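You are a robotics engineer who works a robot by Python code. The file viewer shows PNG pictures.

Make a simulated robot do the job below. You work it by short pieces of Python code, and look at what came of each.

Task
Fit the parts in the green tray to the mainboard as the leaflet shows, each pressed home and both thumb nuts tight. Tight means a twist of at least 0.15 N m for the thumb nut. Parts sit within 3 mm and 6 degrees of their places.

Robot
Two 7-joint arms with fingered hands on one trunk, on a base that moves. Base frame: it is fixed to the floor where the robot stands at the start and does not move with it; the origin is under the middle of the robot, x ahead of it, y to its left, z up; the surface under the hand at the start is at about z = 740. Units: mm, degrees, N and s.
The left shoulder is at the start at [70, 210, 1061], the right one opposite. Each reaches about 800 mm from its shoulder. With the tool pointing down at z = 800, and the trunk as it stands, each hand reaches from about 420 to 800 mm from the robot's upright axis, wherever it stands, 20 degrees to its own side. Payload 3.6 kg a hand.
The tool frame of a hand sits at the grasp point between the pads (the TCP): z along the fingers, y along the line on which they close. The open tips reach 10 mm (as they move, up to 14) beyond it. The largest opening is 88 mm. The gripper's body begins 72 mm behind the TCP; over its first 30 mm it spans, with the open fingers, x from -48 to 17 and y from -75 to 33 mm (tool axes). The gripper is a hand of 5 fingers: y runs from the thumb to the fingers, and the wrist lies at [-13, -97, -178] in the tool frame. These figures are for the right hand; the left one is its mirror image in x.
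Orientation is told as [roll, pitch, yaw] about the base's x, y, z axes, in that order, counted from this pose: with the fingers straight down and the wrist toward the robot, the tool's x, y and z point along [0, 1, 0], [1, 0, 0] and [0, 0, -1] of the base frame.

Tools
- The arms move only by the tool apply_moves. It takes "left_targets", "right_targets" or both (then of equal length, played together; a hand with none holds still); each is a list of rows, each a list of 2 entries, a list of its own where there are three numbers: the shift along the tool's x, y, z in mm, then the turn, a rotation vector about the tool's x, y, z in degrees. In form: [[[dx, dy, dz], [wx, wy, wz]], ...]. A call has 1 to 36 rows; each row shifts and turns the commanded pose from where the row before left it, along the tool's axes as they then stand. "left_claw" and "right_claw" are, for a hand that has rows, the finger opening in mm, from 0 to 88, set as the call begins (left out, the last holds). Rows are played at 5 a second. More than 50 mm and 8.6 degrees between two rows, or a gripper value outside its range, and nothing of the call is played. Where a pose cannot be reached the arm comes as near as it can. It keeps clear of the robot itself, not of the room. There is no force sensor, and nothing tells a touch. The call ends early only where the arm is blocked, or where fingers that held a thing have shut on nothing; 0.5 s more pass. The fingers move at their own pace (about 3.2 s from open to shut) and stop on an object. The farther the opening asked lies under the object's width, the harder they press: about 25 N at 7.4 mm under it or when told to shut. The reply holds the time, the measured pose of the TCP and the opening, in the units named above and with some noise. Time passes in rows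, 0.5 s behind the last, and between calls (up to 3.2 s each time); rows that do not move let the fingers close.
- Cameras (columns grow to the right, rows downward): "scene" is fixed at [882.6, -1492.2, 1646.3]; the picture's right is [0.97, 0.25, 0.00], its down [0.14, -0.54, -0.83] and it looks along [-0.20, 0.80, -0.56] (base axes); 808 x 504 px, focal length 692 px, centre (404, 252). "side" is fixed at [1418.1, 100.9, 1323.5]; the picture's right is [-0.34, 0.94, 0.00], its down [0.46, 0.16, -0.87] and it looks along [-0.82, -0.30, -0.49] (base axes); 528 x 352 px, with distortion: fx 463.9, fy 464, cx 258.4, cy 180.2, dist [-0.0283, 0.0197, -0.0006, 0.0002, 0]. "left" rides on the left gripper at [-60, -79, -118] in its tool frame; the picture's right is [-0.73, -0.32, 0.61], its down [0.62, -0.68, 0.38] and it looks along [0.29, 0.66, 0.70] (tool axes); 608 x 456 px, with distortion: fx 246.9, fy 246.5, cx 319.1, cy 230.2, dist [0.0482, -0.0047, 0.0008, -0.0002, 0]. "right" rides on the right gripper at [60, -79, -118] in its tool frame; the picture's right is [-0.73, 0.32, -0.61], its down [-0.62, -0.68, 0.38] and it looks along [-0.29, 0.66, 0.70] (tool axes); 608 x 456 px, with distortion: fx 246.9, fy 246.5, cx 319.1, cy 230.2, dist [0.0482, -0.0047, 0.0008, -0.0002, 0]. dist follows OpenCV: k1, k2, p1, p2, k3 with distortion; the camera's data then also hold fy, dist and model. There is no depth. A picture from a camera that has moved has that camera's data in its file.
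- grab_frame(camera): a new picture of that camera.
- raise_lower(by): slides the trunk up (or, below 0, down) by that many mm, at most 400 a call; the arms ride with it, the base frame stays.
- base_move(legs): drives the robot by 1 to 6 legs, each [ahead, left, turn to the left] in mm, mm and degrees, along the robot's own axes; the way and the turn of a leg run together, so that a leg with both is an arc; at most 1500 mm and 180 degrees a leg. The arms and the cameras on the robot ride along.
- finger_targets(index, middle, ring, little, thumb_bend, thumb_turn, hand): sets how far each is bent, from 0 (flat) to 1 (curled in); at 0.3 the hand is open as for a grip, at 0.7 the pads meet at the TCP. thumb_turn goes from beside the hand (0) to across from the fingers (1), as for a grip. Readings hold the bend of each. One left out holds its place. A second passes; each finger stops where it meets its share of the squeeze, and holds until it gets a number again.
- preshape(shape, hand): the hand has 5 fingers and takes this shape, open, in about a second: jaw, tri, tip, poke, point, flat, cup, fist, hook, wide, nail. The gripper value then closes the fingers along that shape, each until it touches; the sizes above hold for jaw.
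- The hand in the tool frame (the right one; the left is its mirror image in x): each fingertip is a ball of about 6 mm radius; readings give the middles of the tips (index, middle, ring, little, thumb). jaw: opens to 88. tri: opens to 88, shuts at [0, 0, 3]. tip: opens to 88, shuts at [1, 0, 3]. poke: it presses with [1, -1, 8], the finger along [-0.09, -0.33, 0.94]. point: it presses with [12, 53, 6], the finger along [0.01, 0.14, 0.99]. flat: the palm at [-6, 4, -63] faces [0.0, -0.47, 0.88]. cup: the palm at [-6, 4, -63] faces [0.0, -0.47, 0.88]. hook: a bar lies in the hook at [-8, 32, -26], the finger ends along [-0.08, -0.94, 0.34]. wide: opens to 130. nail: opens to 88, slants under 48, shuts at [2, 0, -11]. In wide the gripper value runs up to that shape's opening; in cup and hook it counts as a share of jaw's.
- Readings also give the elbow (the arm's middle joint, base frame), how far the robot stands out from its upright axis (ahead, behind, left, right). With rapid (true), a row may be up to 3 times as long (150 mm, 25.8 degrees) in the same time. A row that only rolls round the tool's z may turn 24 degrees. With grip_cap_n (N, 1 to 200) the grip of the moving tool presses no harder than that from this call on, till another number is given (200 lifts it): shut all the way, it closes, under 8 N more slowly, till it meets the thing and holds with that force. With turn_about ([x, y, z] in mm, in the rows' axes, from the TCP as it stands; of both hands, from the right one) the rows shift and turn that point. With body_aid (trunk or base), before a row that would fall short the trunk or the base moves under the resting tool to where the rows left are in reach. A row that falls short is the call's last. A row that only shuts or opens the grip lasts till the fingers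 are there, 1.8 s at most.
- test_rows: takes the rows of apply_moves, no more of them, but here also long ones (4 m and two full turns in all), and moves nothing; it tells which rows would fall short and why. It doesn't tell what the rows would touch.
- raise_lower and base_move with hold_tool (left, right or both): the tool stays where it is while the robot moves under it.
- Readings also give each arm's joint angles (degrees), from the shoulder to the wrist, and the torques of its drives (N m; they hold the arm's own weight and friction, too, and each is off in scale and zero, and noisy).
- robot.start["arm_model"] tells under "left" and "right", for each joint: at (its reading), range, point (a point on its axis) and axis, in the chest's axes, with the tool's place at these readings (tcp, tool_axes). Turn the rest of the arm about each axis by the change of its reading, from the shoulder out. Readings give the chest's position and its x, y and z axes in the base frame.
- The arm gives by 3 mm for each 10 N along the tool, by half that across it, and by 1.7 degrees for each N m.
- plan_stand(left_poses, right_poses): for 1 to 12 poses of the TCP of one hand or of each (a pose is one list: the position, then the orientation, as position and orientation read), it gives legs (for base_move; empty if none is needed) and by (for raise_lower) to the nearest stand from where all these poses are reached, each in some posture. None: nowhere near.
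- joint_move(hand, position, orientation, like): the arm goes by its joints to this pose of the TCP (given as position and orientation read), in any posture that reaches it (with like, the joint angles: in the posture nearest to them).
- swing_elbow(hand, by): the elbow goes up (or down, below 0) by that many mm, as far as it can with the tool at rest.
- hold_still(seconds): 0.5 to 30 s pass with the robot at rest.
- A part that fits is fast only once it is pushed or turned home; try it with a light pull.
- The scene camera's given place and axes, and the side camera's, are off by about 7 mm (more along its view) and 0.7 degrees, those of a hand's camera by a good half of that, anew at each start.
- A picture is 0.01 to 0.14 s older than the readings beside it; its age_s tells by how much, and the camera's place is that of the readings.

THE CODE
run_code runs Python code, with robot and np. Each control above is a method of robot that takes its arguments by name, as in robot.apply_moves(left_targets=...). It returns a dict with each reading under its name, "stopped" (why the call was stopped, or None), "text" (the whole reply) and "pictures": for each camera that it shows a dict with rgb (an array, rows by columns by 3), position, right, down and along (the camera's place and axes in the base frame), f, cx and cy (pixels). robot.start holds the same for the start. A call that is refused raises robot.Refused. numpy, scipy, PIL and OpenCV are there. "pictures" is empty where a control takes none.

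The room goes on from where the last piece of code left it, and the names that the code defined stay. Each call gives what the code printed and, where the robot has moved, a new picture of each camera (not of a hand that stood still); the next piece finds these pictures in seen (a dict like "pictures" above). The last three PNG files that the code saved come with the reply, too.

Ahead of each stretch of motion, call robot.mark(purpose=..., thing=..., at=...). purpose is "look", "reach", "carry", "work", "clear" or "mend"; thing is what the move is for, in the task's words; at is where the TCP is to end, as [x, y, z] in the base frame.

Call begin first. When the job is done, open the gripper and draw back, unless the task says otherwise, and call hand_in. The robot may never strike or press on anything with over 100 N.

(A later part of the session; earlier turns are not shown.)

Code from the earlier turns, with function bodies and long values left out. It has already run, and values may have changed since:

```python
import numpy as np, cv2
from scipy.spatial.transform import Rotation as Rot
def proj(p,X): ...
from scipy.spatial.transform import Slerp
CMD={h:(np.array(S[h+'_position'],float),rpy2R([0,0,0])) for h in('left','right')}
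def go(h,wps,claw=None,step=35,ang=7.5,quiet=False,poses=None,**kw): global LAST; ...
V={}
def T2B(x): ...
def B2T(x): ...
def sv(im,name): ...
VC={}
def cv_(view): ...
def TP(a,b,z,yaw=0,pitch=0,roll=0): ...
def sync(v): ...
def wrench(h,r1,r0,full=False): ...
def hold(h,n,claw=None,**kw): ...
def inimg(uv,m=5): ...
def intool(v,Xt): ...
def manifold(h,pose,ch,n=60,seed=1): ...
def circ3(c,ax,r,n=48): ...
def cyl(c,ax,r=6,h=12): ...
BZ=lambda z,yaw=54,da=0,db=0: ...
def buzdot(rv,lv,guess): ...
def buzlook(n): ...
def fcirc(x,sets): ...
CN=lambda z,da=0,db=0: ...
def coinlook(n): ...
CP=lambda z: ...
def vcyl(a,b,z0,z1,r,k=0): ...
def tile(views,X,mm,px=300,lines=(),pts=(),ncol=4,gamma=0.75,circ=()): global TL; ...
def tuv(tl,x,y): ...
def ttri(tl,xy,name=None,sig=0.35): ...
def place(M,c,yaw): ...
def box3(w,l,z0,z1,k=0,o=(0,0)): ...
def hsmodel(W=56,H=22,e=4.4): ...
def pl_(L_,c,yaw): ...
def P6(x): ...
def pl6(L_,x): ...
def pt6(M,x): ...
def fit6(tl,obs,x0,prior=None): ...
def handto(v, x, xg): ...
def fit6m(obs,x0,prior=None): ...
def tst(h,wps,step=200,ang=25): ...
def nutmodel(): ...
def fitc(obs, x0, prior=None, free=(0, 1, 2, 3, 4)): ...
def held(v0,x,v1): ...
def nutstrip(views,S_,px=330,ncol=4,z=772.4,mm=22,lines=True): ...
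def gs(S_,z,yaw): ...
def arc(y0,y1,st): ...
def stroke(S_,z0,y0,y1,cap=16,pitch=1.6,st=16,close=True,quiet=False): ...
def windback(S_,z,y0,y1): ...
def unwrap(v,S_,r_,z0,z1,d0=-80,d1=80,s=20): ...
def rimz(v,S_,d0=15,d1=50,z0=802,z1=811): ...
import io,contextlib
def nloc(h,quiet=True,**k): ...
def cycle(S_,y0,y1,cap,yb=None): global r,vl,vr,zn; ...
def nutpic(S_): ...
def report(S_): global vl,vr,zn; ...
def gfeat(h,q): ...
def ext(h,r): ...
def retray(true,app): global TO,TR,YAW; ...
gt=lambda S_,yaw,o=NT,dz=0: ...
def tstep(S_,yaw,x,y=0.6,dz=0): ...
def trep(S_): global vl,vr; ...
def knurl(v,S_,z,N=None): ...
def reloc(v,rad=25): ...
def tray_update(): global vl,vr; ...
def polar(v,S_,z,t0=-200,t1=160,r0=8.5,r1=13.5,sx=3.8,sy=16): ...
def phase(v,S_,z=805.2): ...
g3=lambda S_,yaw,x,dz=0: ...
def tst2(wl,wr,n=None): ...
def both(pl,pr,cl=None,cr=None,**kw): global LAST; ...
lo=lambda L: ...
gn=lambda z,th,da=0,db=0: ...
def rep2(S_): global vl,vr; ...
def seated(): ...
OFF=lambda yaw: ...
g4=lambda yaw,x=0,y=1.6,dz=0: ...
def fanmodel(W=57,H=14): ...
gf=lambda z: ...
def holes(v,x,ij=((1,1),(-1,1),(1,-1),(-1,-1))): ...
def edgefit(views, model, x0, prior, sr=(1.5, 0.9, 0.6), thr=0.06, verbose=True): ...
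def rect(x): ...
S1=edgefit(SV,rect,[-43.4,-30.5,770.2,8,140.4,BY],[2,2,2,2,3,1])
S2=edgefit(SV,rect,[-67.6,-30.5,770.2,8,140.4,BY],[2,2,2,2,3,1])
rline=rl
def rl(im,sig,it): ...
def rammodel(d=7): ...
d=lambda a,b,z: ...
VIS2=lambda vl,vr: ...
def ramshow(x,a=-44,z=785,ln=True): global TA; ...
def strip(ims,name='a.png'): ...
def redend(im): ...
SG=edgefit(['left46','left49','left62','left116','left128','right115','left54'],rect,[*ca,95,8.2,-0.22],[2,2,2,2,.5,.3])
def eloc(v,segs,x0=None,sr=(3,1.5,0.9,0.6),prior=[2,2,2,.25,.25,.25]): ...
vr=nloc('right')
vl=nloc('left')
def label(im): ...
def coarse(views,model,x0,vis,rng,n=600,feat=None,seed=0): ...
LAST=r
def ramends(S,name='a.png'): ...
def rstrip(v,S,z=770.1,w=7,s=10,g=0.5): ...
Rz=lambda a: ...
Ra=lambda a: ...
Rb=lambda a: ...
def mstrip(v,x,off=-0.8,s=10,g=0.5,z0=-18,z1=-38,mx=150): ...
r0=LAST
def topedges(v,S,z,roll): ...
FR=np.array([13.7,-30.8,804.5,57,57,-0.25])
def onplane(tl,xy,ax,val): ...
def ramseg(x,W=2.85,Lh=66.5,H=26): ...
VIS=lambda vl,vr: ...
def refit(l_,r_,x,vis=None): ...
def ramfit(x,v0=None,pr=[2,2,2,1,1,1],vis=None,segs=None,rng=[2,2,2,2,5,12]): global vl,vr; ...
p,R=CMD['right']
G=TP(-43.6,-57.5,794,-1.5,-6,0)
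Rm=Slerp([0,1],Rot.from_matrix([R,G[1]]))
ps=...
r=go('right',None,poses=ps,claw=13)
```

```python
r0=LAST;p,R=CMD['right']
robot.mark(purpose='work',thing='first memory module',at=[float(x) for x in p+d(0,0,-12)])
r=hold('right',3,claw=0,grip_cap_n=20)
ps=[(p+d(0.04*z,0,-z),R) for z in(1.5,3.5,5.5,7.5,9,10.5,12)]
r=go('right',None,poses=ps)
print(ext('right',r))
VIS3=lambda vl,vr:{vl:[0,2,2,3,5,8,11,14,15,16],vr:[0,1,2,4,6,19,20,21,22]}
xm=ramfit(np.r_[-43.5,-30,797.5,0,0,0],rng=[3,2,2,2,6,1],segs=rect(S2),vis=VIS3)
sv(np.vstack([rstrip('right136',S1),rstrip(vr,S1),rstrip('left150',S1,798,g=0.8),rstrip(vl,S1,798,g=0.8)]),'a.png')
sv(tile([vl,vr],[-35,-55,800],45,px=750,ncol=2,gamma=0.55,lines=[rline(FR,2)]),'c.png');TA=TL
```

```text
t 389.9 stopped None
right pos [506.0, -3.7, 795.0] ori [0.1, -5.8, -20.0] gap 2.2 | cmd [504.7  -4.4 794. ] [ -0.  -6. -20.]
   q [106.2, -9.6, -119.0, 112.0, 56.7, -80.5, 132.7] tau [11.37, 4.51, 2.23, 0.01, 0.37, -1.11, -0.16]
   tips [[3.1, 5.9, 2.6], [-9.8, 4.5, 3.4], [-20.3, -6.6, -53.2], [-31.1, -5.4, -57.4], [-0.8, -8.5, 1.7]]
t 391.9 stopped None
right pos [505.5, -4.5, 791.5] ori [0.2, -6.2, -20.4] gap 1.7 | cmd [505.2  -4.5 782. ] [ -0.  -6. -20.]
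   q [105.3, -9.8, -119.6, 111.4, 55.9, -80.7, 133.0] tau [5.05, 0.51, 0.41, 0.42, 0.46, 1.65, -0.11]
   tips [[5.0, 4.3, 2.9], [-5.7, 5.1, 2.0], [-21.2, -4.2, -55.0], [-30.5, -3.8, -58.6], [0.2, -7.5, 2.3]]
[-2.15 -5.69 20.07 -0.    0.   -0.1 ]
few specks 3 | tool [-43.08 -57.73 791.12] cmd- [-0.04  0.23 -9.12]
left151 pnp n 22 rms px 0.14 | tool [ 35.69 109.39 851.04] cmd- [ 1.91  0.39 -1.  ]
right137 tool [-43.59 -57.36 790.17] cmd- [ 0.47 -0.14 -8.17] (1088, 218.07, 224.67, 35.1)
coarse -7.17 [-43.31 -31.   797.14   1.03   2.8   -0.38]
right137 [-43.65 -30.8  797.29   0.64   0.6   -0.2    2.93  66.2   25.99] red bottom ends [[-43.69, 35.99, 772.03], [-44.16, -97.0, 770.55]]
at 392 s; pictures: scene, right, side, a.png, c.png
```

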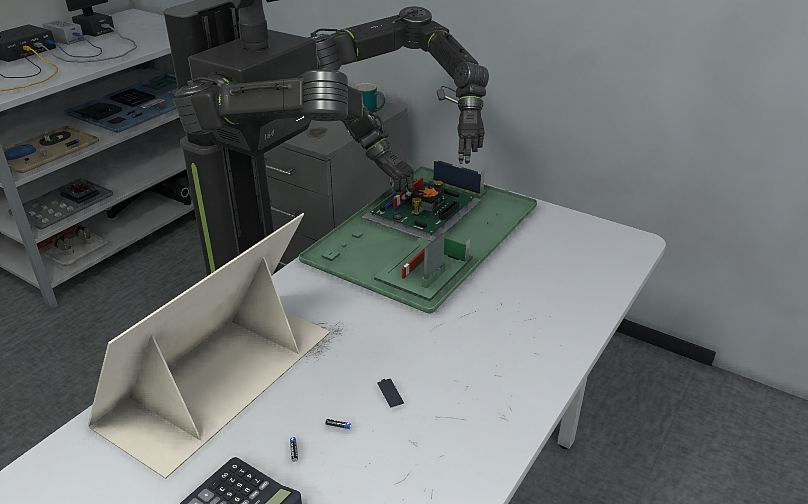

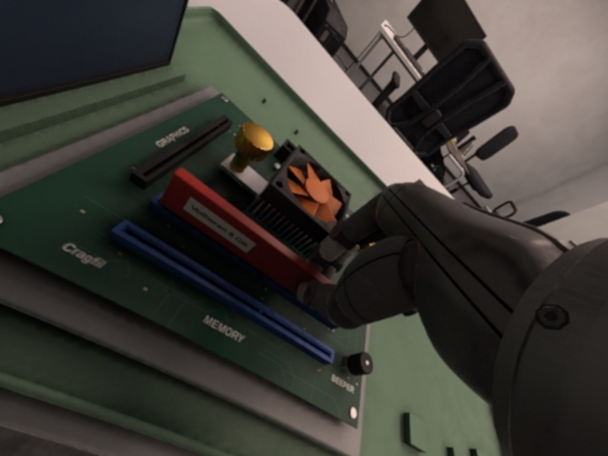

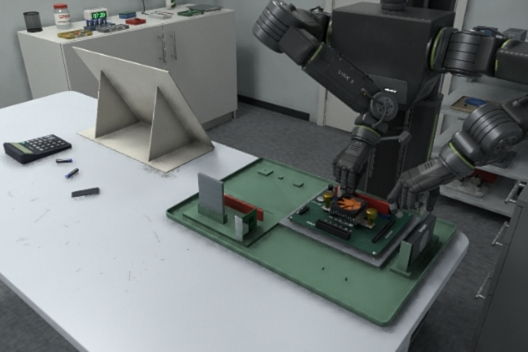

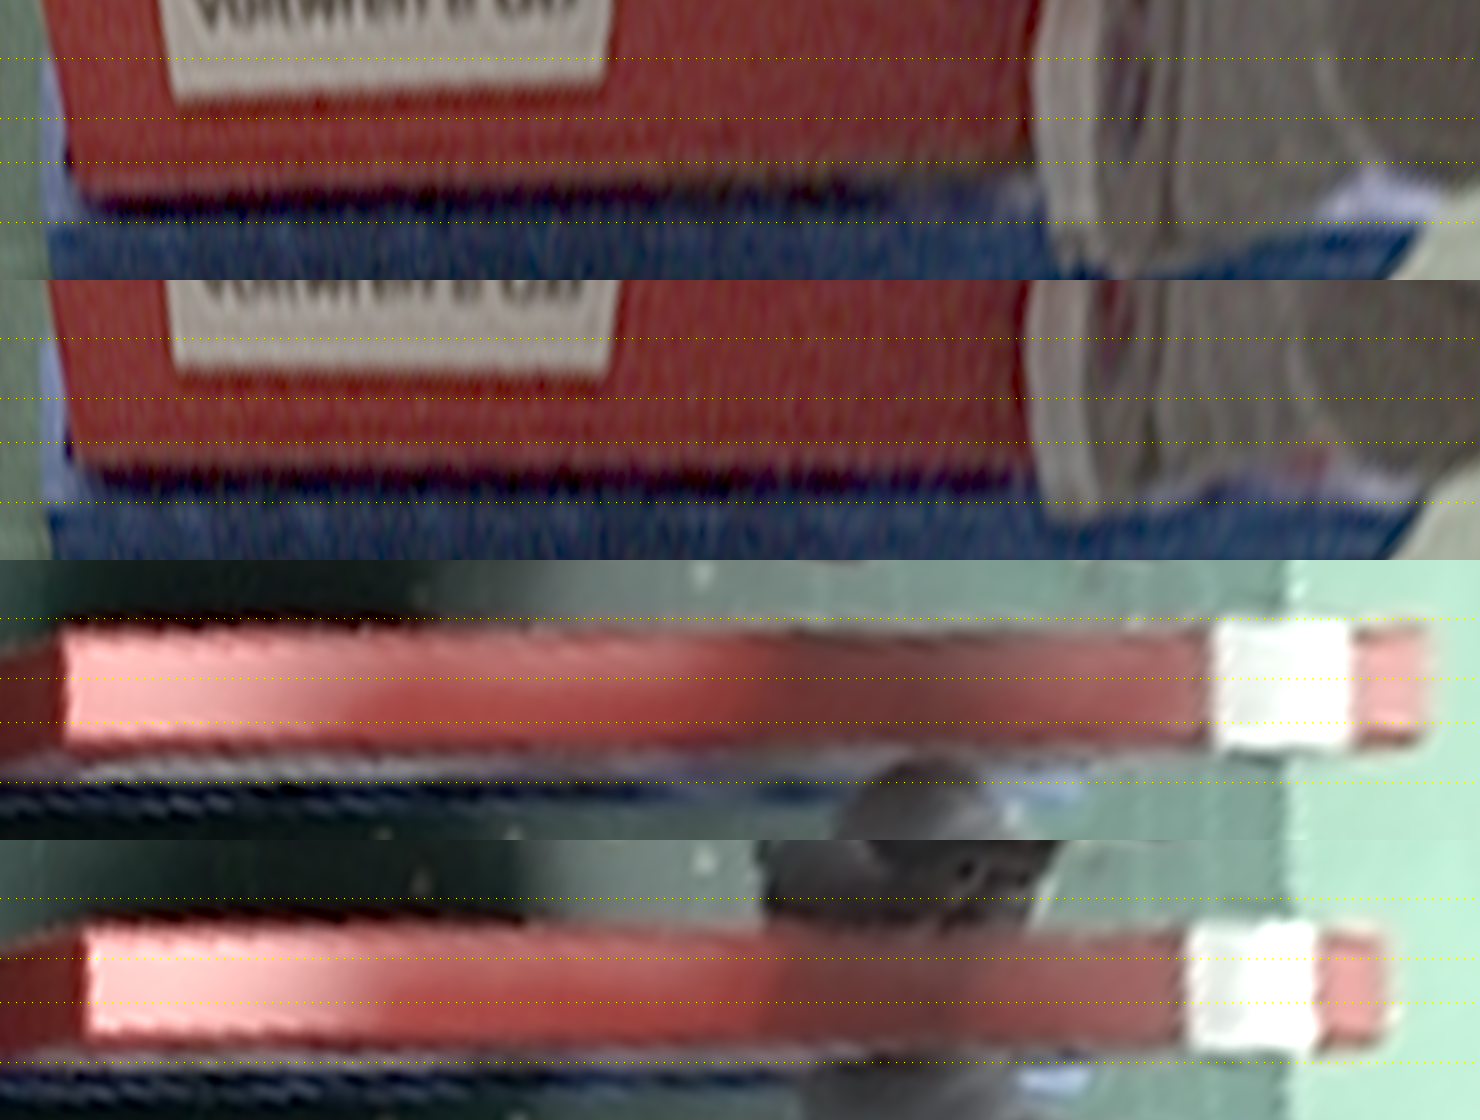

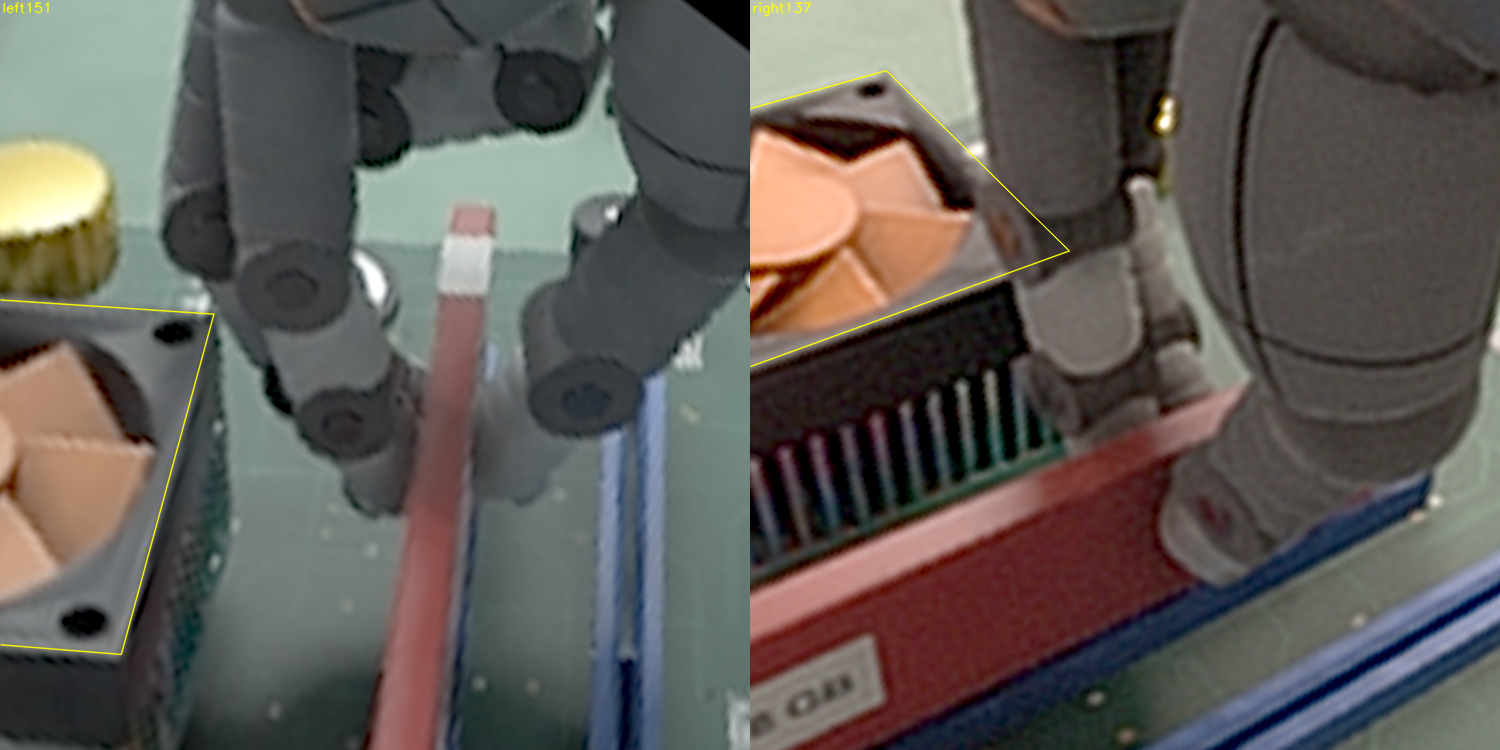

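```python
p,R=CMD['right']
ps=[(p+d(0.04*z,0.12*z,-z),Ra(-0.4*z)@R) for z in(1.5,3,4.5,5.5,5.5)]
robot.mark(purpose='work',thing='first memory module',at=[float(x) for x in ps[-1][0]])
r=go('right',None,poses=ps)
print(ext('right',r))
xm=ramfit(np.r_[-43.5,-30,797.0,0,0,0],rng=[3,2,2,2,6,1],segs=rect(S2),vis=VIS3)
sv(np.vstack([rstrip('right137',S1),rstrip(vr,S1),rstrip('left151',S1,798,g=0.8),rstrip(vl,S1,798,g=0.8)]),'a.png')
```

```text
t 393.1 stopped None
right pos [505.7, -5.9, 789.5] ori [-1.6, -6.7, -20.3] gap 1.2 | cmd [505.6  -4.  776.5] [ -2.2  -6.1 -19.8]
   q [105.2, -11.0, -119.7, 110.1, 56.9, -81.8, 131.9] tau [-0.09, -1.37, -1.36, 1.16, 1.06, 2.95, -0.22]
   tips [[7.8, 3.6, 3.3], [-4.1, 5.2, 3.2], [-21.2, -4.2, -55.0], [-30.5, -3.8, -58.6], [0.2, -7.5, 2.3]]
[-2.68 -8.31 32.59  0.    0.01 -0.24]
few specks 3 | tool [-42.69 -58.68 789.99] cmd- [ -0.21   1.84 -13.49]
left152 pnp n 20 rms px 0.22 | tool [ 34.85 108.39 851.67] cmd- [ 2.76  1.39 -1.63]
right138 tool [-43.49 -58.11 789.37] cmd- [  0.59   1.27 -12.87] (1153, 218.09, 221.6, 36.1)
coarse -7.09 [-43.37 -30.92 797.23   0.96   2.42  -0.29]
right138 [-43.6  -30.99 797.23   0.72   0.74  -0.08   2.9   66.47  26.03] red bottom ends [[-43.83, 35.83, 772.07], [-44.03, -97.16, 770.41]]
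at 393 s; pictures: scene, side, a.png
```

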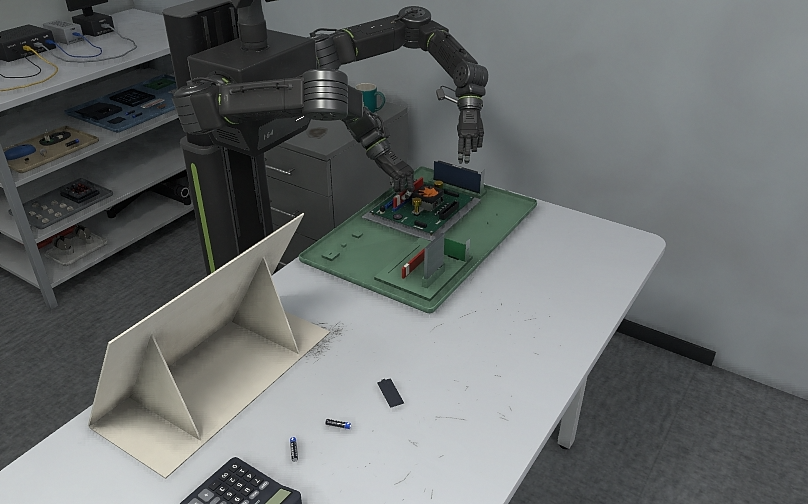

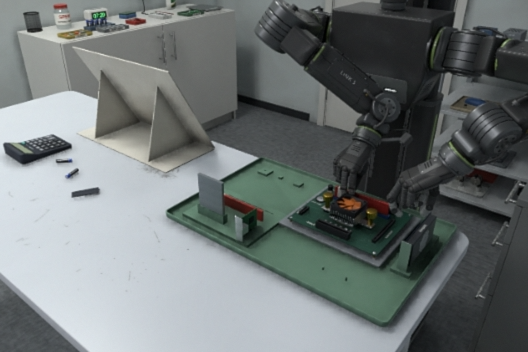

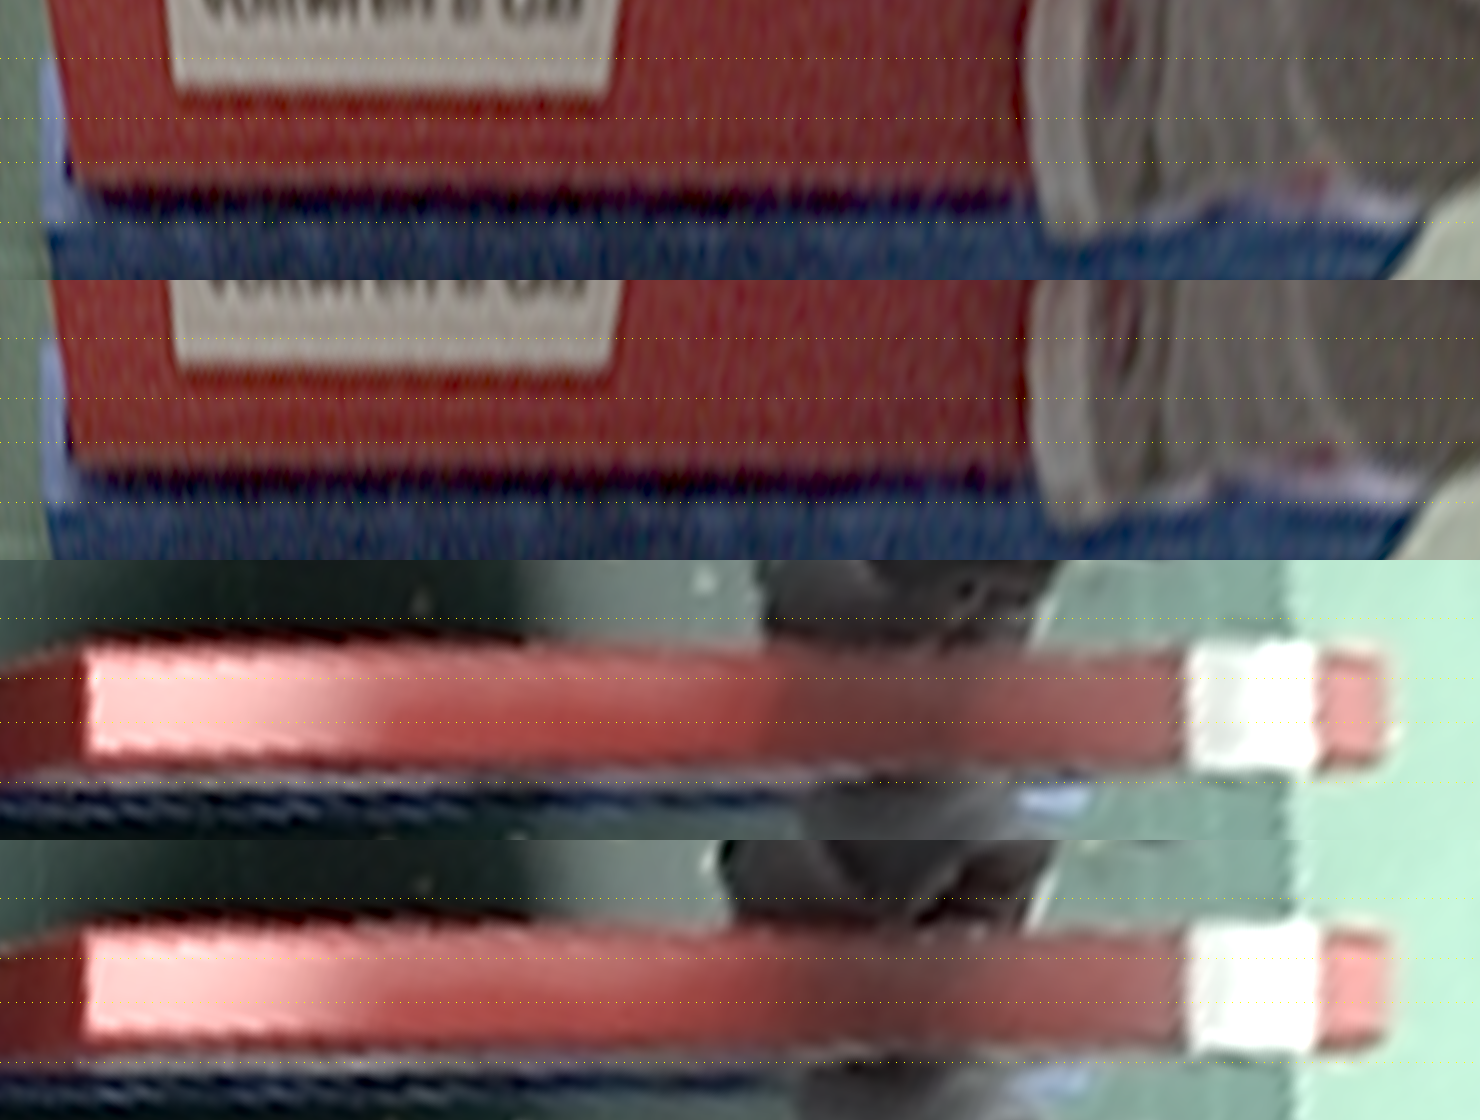

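```python
G=TP(-43.6,-57.5,792,-1.5,-6,0)
p,R=CMD['right']
robot.mark(purpose='work',thing='first memory module',at=[float(x) for x in G[0]+d(0,0,3.5)])
r=go('right',[(G[0],G[1],4),(G[0]+d(0,0,3.5),G[1],1.2)])
print(ext('right',r))
xm=ramfit(np.r_[-43.5,-30,797.5,0,0,0],rng=[3,2,2,2,6,1],segs=rect(S2),vis=VIS3)
sv(np.vstack([rstrip('right138',S1),rstrip(vr,S1),rstrip('left152',S1,798,g=0.8),rstrip(vl,S1,798,g=0.8)]),'a.png')
```

```text
t 394.8 stopped None
right pos [505.3, -4.3, 792.9] ori [-0.2, -5.9, -20.3] gap 0.6 | cmd [504.7  -4.4 795.5] [ -0.  -6. -20.]
   q [105.5, -9.5, -118.8, 112.1, 56.4, -81.6, 132.5] tau [14.44, 2.67, 7.33, -0.99, -1.34, -0.25, 0.14]
   tips [[8.9, 4.9, 3.1], [-4.7, 4.9, 3.8], [-21.2, -4.2, -55.0], [-30.5, -3.8, -58.6], [0.8, -8.1, 2.9]]
[ 1.46 -3.89 -9.3  -0.01 -0.    0.02]
few specks 3 | tool [-43.16 -57.92 793.13] cmd- [-0.44  0.42  2.37]
left153 pnp n 19 rms px 0.16 | tool [ 37.35 109.51 850.52] cmd- [ 0.25  0.27 -0.48]
right139 tool [-43.62 -58.4  792.23] cmd- [0.02 0.9  3.27] (1071, 215.06, 224.48, 35.4)
coarse -7.06 [-43.3  -30.97 797.18   0.97   2.76  -0.32]
right139 [-43.56 -31.07 797.13   0.69   0.91  -0.15   2.91  66.46  25.93] red bottom ends [[-43.78, 35.74, 771.94], [-44.16, -97.25, 770.34]]
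at 395 s; pictures: scene, right, side, a.png
```

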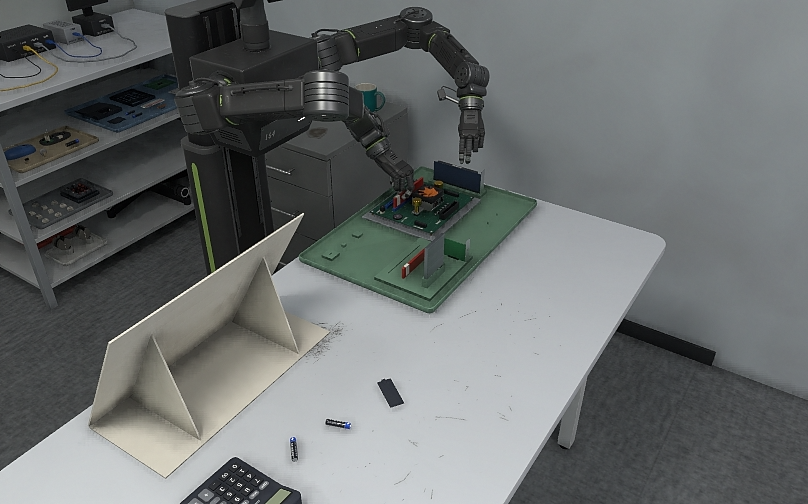

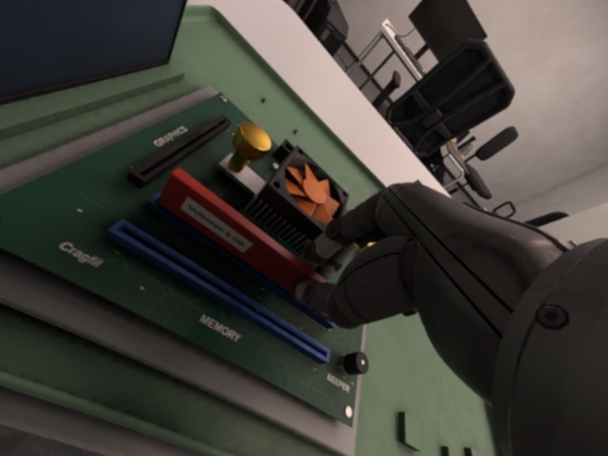

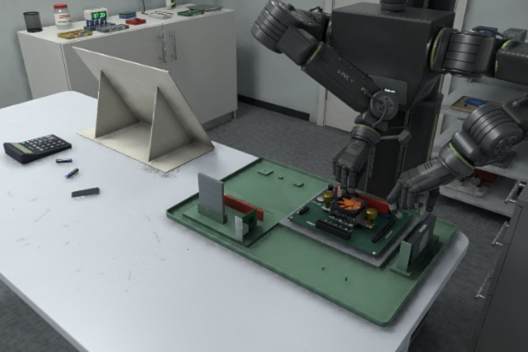

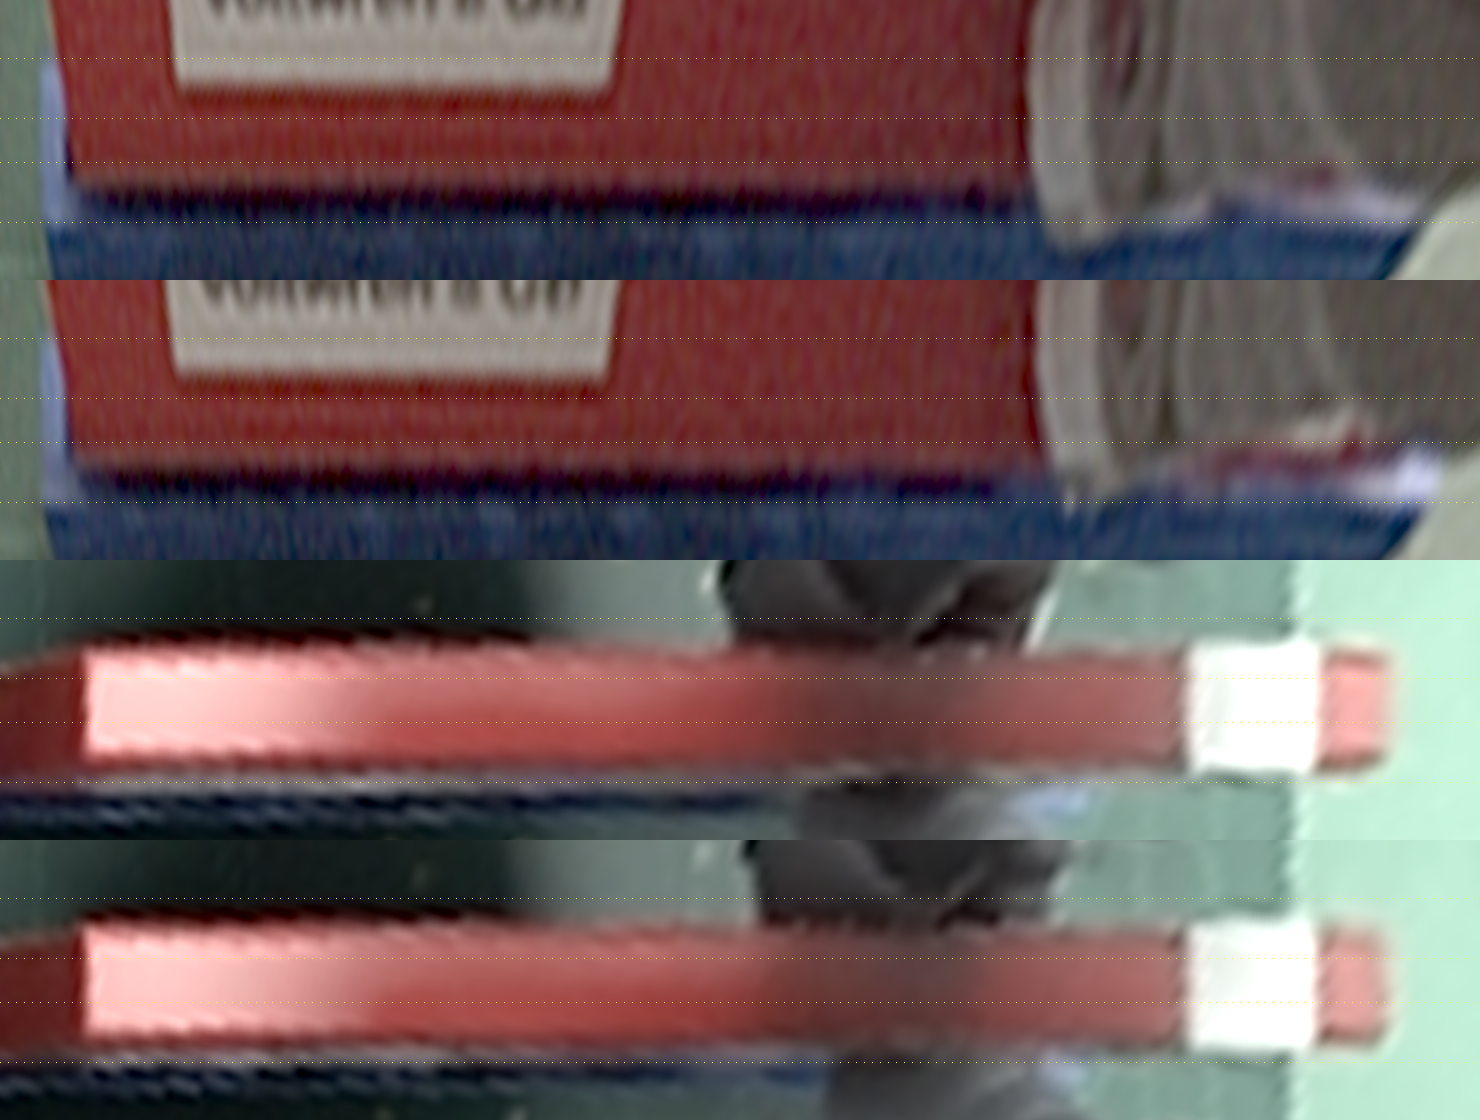

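```python
XM1=xm.copy()
tile(['left150','right136'],[-35,-55,800],45,px=750,ncol=2);print([intool('right136',onplane(TL,(84,170),1,b)).round(1) for b in(-64,-67,-70)])
def sees(X,views=None,dmax=420):
    out=[]
    for v in (views or V):
        try:
            c=cv_(v);Xb=T2B(X);dep=(Xb-c['position'])@c['along'];dist=np.linalg.norm(Xb-c['position'])
            if dep>0.5*dist and inimg(proj(c,Xb)[0],15) and dist<dmax and v in VC: out.append((v,int(dist),B2T(c['position']).round().astype(int).tolist()))
        except Exception as e: pass
    res=[]
    for o in sorted(out,key=lambda o:o[1]):
        if all(np.linalg.norm(np.array(o[2])-q[2])>25 for q in res):res.append(o)
    return res
sd=sees([172,-272,810]);print(sd)
sv(tile([s[0] for s in sd][:12],[165,-250,795],85,px=400,ncol=4),'a.png')
sv(tile([s[0] for s in sd][12:22]+['side0','scene0'],[165,-250,795],85,px=400,ncol=4),'b.png')
```

```text
[array([ -5.4,  46.6, -22.5]), array([ -8.4,  47.3, -20.3]), array([-11.4,  47.8, -18.3])]
[('right18', 264, [-88, -267, 859]), ('right101', 325, [-115, -138, 888]), ('tmpR', 336, [-117, -165, 945]), ('right20', 338, [-116, -112, 886]), ('left94', 345, [-89, -74, 921]), ('right8', 346, [-117, -285, 1000]), ('left103', 349, [15, 20, 921]), ('right6', 353, [-163, -230, 915]), ('right77', 353, [-150, -295, 954]), ('right2', 359, [-170, -339, 900]), ('left102', 363, [-25, 13, 921]), ('left101', 366, [-59, -10, 922]), ('right15', 369, [-155, -151, 931]), ('right7', 382, [-163, -346, 980]), ('left33', 396, [-70, 8, 953]), ('right105', 411, [-63, 47, 922]), ('right1', 412, [-159, -321, 1052]), ('right109', 419, [-64, 45, 951])]
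at 395 s; pictures: a.png, b.png
```

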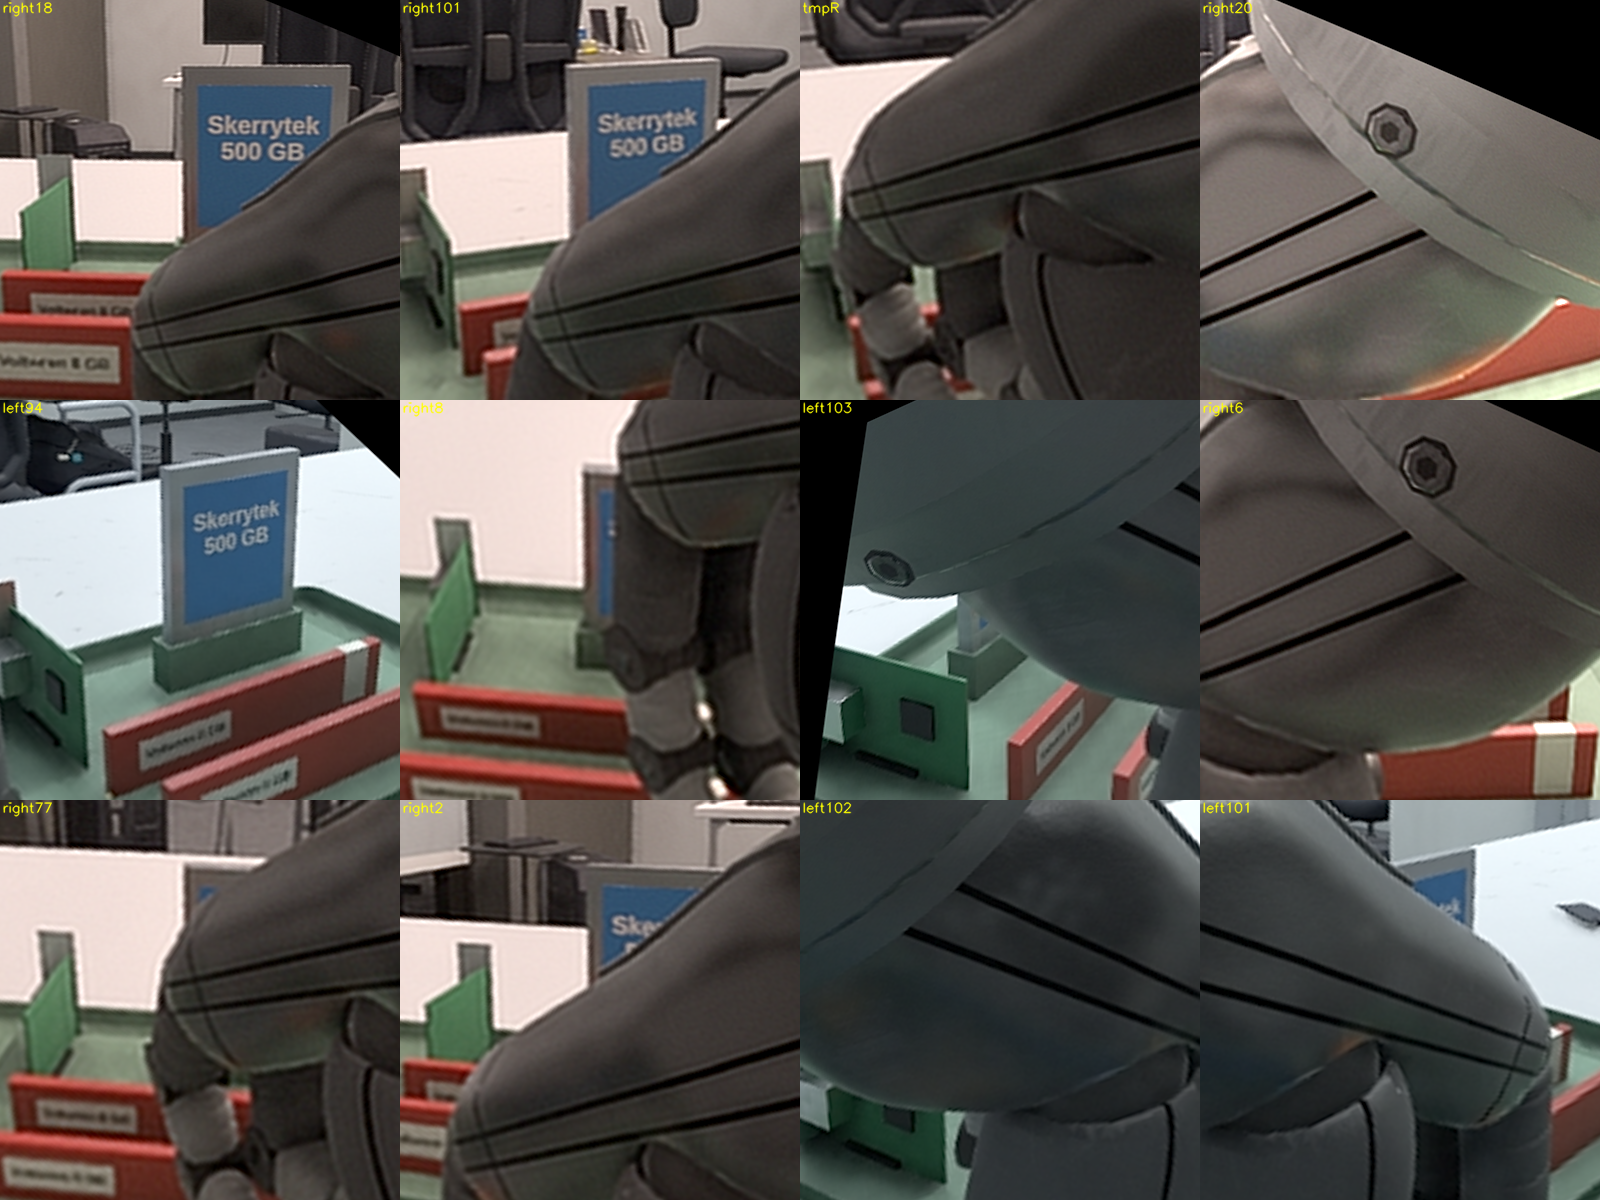

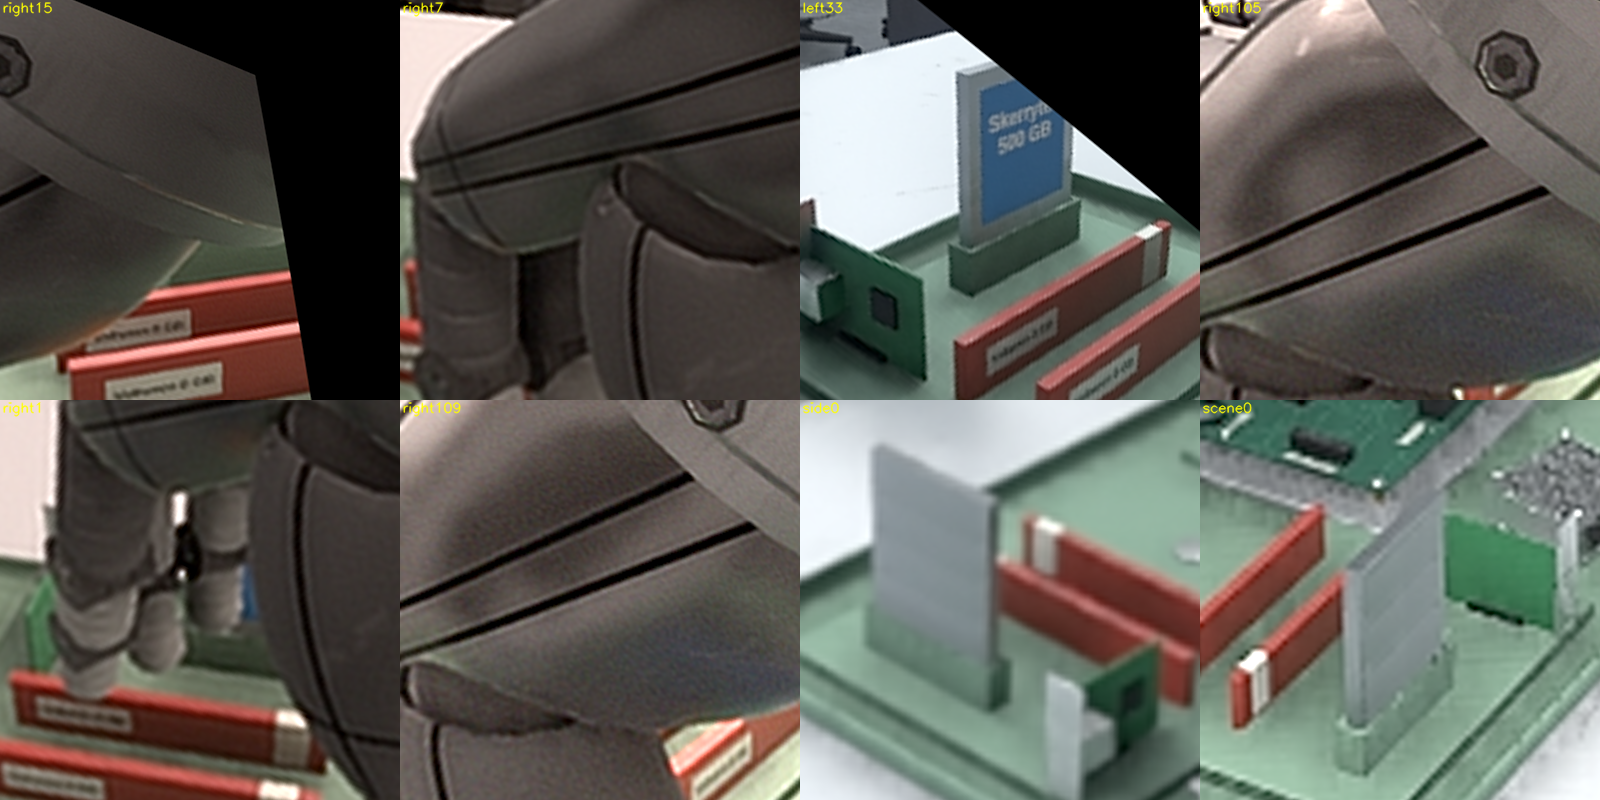

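```python
def drvmodel(k=0,H=100): return box3(7,70,-H,0,k)
xd=np.array([172,-272,850,0,0,-0.2])
vs=['left94','left33','right18','right101','right110','right113']
sv(tile(vs,[172,-272,808],62,px=520,ncol=3,lines=pl6(drvmodel(),xd)),'a.png');TA=TL
sv(tile(vs,[172,-272,808],62,px=520,ncol=3),'b.png');TA=TL
print([(v,v in VC) for v in vs])
```

```text
[('left94', True), ('left33', True), ('right18', True), ('right101', True), ('right110', False), ('right113', False)]
at 395 s; pictures: a.png, b.png
```

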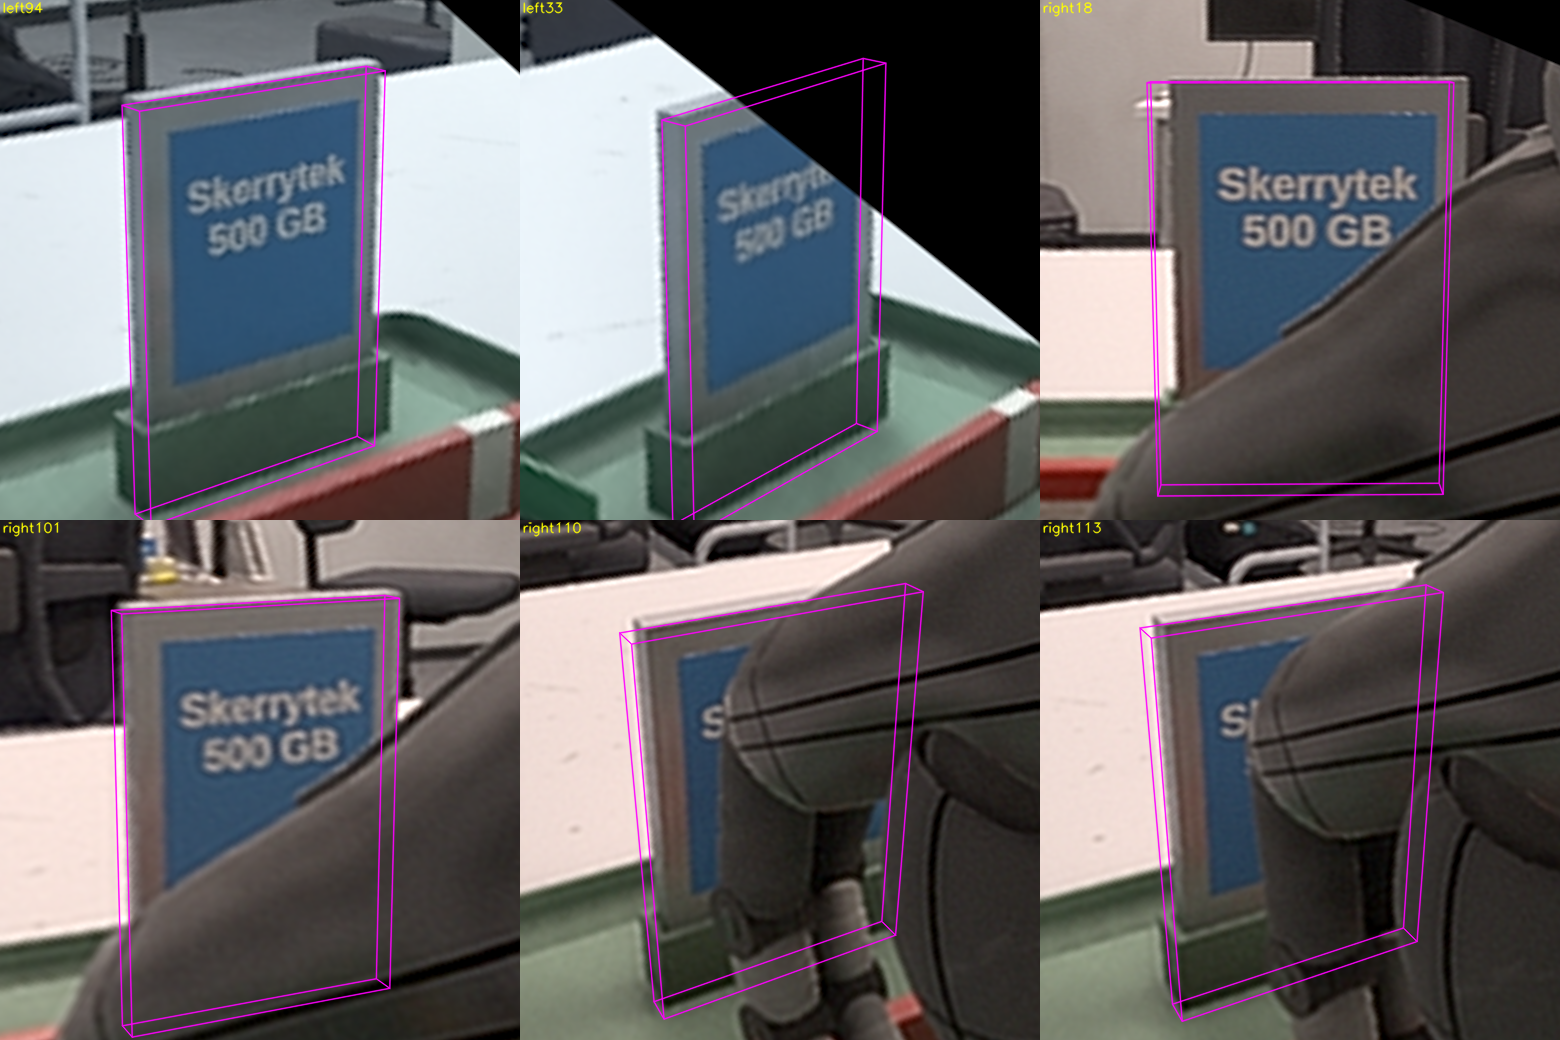

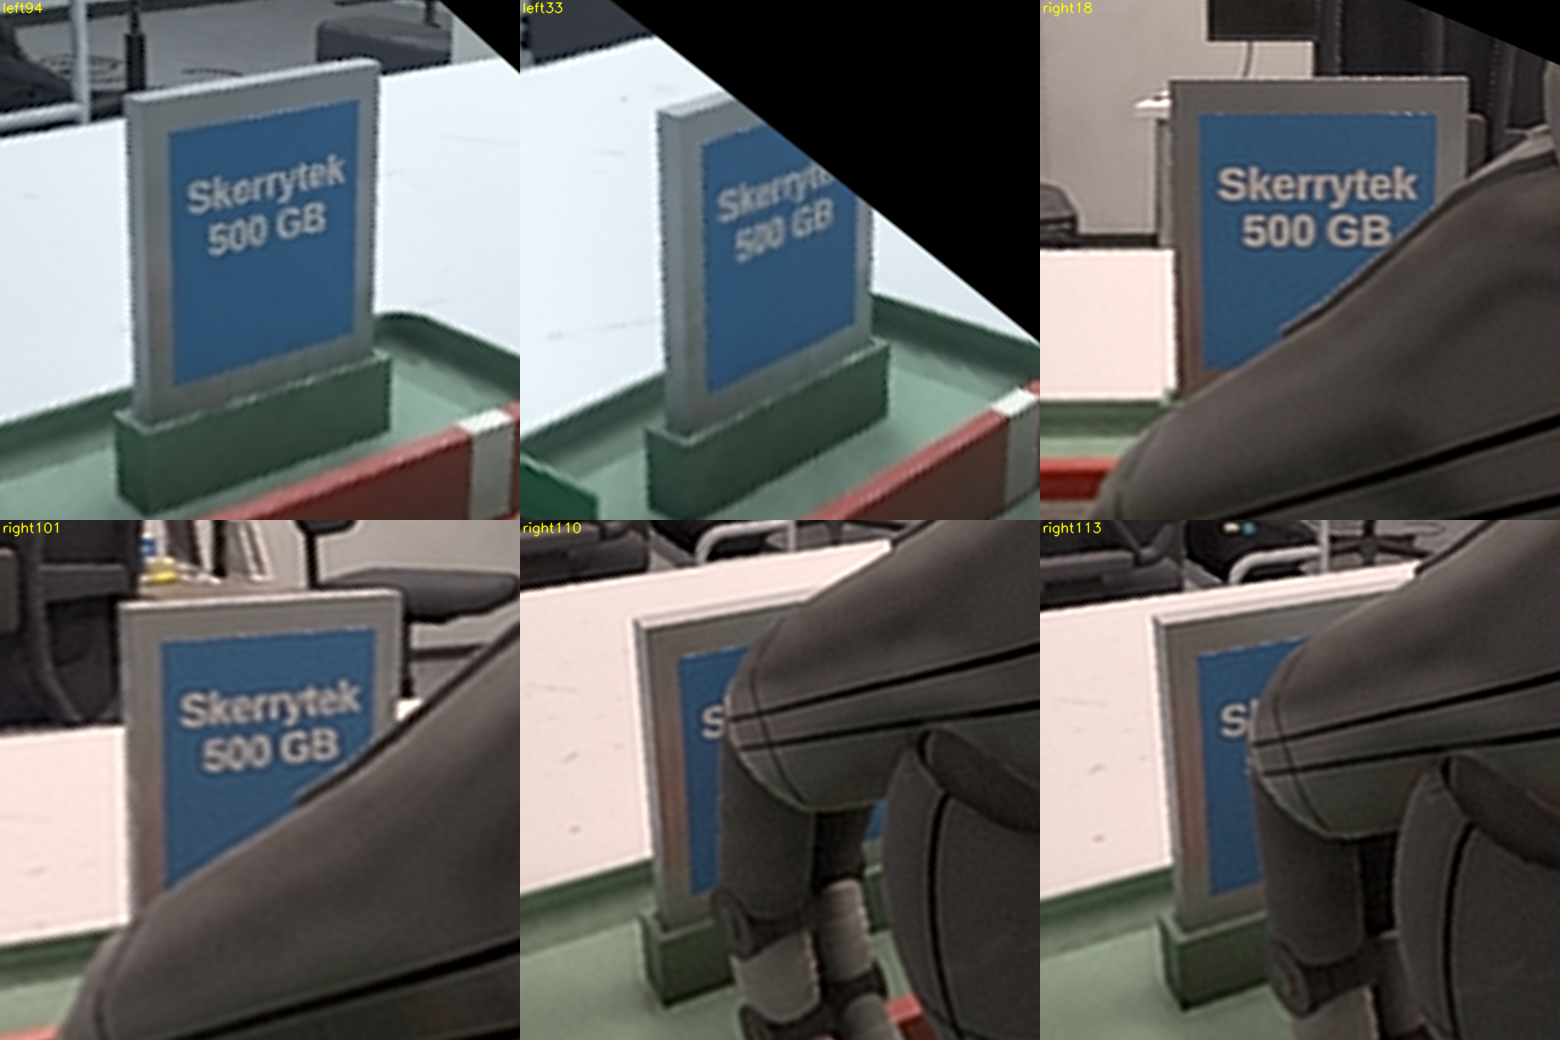

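```python
ttri(TA,[(168,132),(701,145),(1198,114),(161,642)]);ttri(TA,[(168,132),(701,145),(1198,114),(161,642),(677,658),(1196,655)])
ttri(TA,[(359,100),(1437,114),(375,628)]);ttri(TA,[(173,387),(707,395),(691,894),(1211,896)])
ttri(TA,[(141,101),(679,118),(1169,80),(130,611),(647,630),(1167,624)]);ttri(TA,[(380,64),(1468,79),(404,597)])
ttri(TA,[(142,429),(684,444),(660,941),(1178,940)])
def drvseg(x,T=3.5,Wd=35,lw=28,l0=-8,l1=-72):
    if len(x)>6:lw,l0,l1=x[6:9]
    t=T+.1
    S=[((-T,Wd,0),(-T,-Wd,0)),((T,Wd,0),(T,-Wd,0)),((-T,Wd,0),(-T,Wd,-75)),((T,Wd,0),(T,Wd,-75)),((-T,-Wd,0),(-T,-Wd,-75)),
       ((-t,lw,l0),(-t,-lw,l0)),((-t,lw,l0),(-t,lw,l1)),((-t,-lw,l0),(-t,-lw,l1)),((-t,lw,l1),(-t,-lw,l1)),((-t,-lw,l0),(-t,-lw,-25)),((-t,lw,l0),(-t,12,l0)),((-T,Wd,0),(-T,10,0))]
    return [tuple(pt6(s,x[:6])) for s in S]
xd=fit6(TA,[((-3.5,35,0),p_) for p_ in[(141,101),(679,118),(1169,80),(130,611)]]+[((-3.5,-35,0),p_) for p_ in[(380,64),(1468,79),(404,597)]],xd,[20,20,20,.01,.01,.1])
xd=edgefit2(['left94','left33','right18','right101'],drvseg,np.r_[xd,28,-8,-72],[3,3,3,.3,1,.3,1,1,2],vis={'left94':[0,1,3,4,5,6,7,8],'left33':[3,6,8],'right18':[0,2,5,6,9],'right101':[0,3,5,6,9]})
XD0=xd[:6].copy()
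sv(tile(vs,[176,-276,808],62,px=520,ncol=3,lines=pl6(drvmodel(),XD0)),'a.png')
```

```text
None [ 174.44 -248.16  842.27] [[0.2, 0.1], [-0.1, -0.5], [-0.3, 0.2], [-0.1, -0.2]]
None [ 174.63 -248.38  842.33] [[0.1, -0.0], [-0.2, -0.6], [-0.0, 0.4], [0.1, -0.1], [-0.6, -0.2], [-0.3, 0.0]]
None [ 174.36 -304.15  842.21] [[-0.2, -0.1], [-0.4, -0.0], [0.1, 0.1]]
None [ 175.2  -248.91  780.01] [[0.2, -0.2], [-0.2, 0.0], [-0.2, 0.2], [0.0, -0.2]]
None [ 174.77 -241.85  849.98] [[0.5, 0.0], [-0.2, -0.7], [-0.3, 0.7], [0.8, 0.3], [-0.5, -0.9], [-0.9, -0.6]]
None [ 174.49 -311.45  849.97] [[0.3, -0.3], [-1.0, 0.4], [0.5, -0.7]]
None [ 172.63 -238.68  772.06] [[0.9, 0.1], [-0.0, -0.2], [0.2, -0.7], [0.0, -0.4]]
pose [ 178.07 -276.41  850.1    -0.      0.     -0.2 ] +- [0.37 0.18 0.1  0.01 0.01 0.1 ] res px [0.3 0.5 0.4 0.7 0.4 0.8 0.8]
edgefit [ 178.32 -276.32  850.36   -0.05    0.01    0.47   28.     -8.19  -69.98] n 260 med px 0.13
  sd [0.14 0.08 0.05 0.08 0.18 0.13 0.06 0.07 0.15]
at 395 s; pictures: a.png
```

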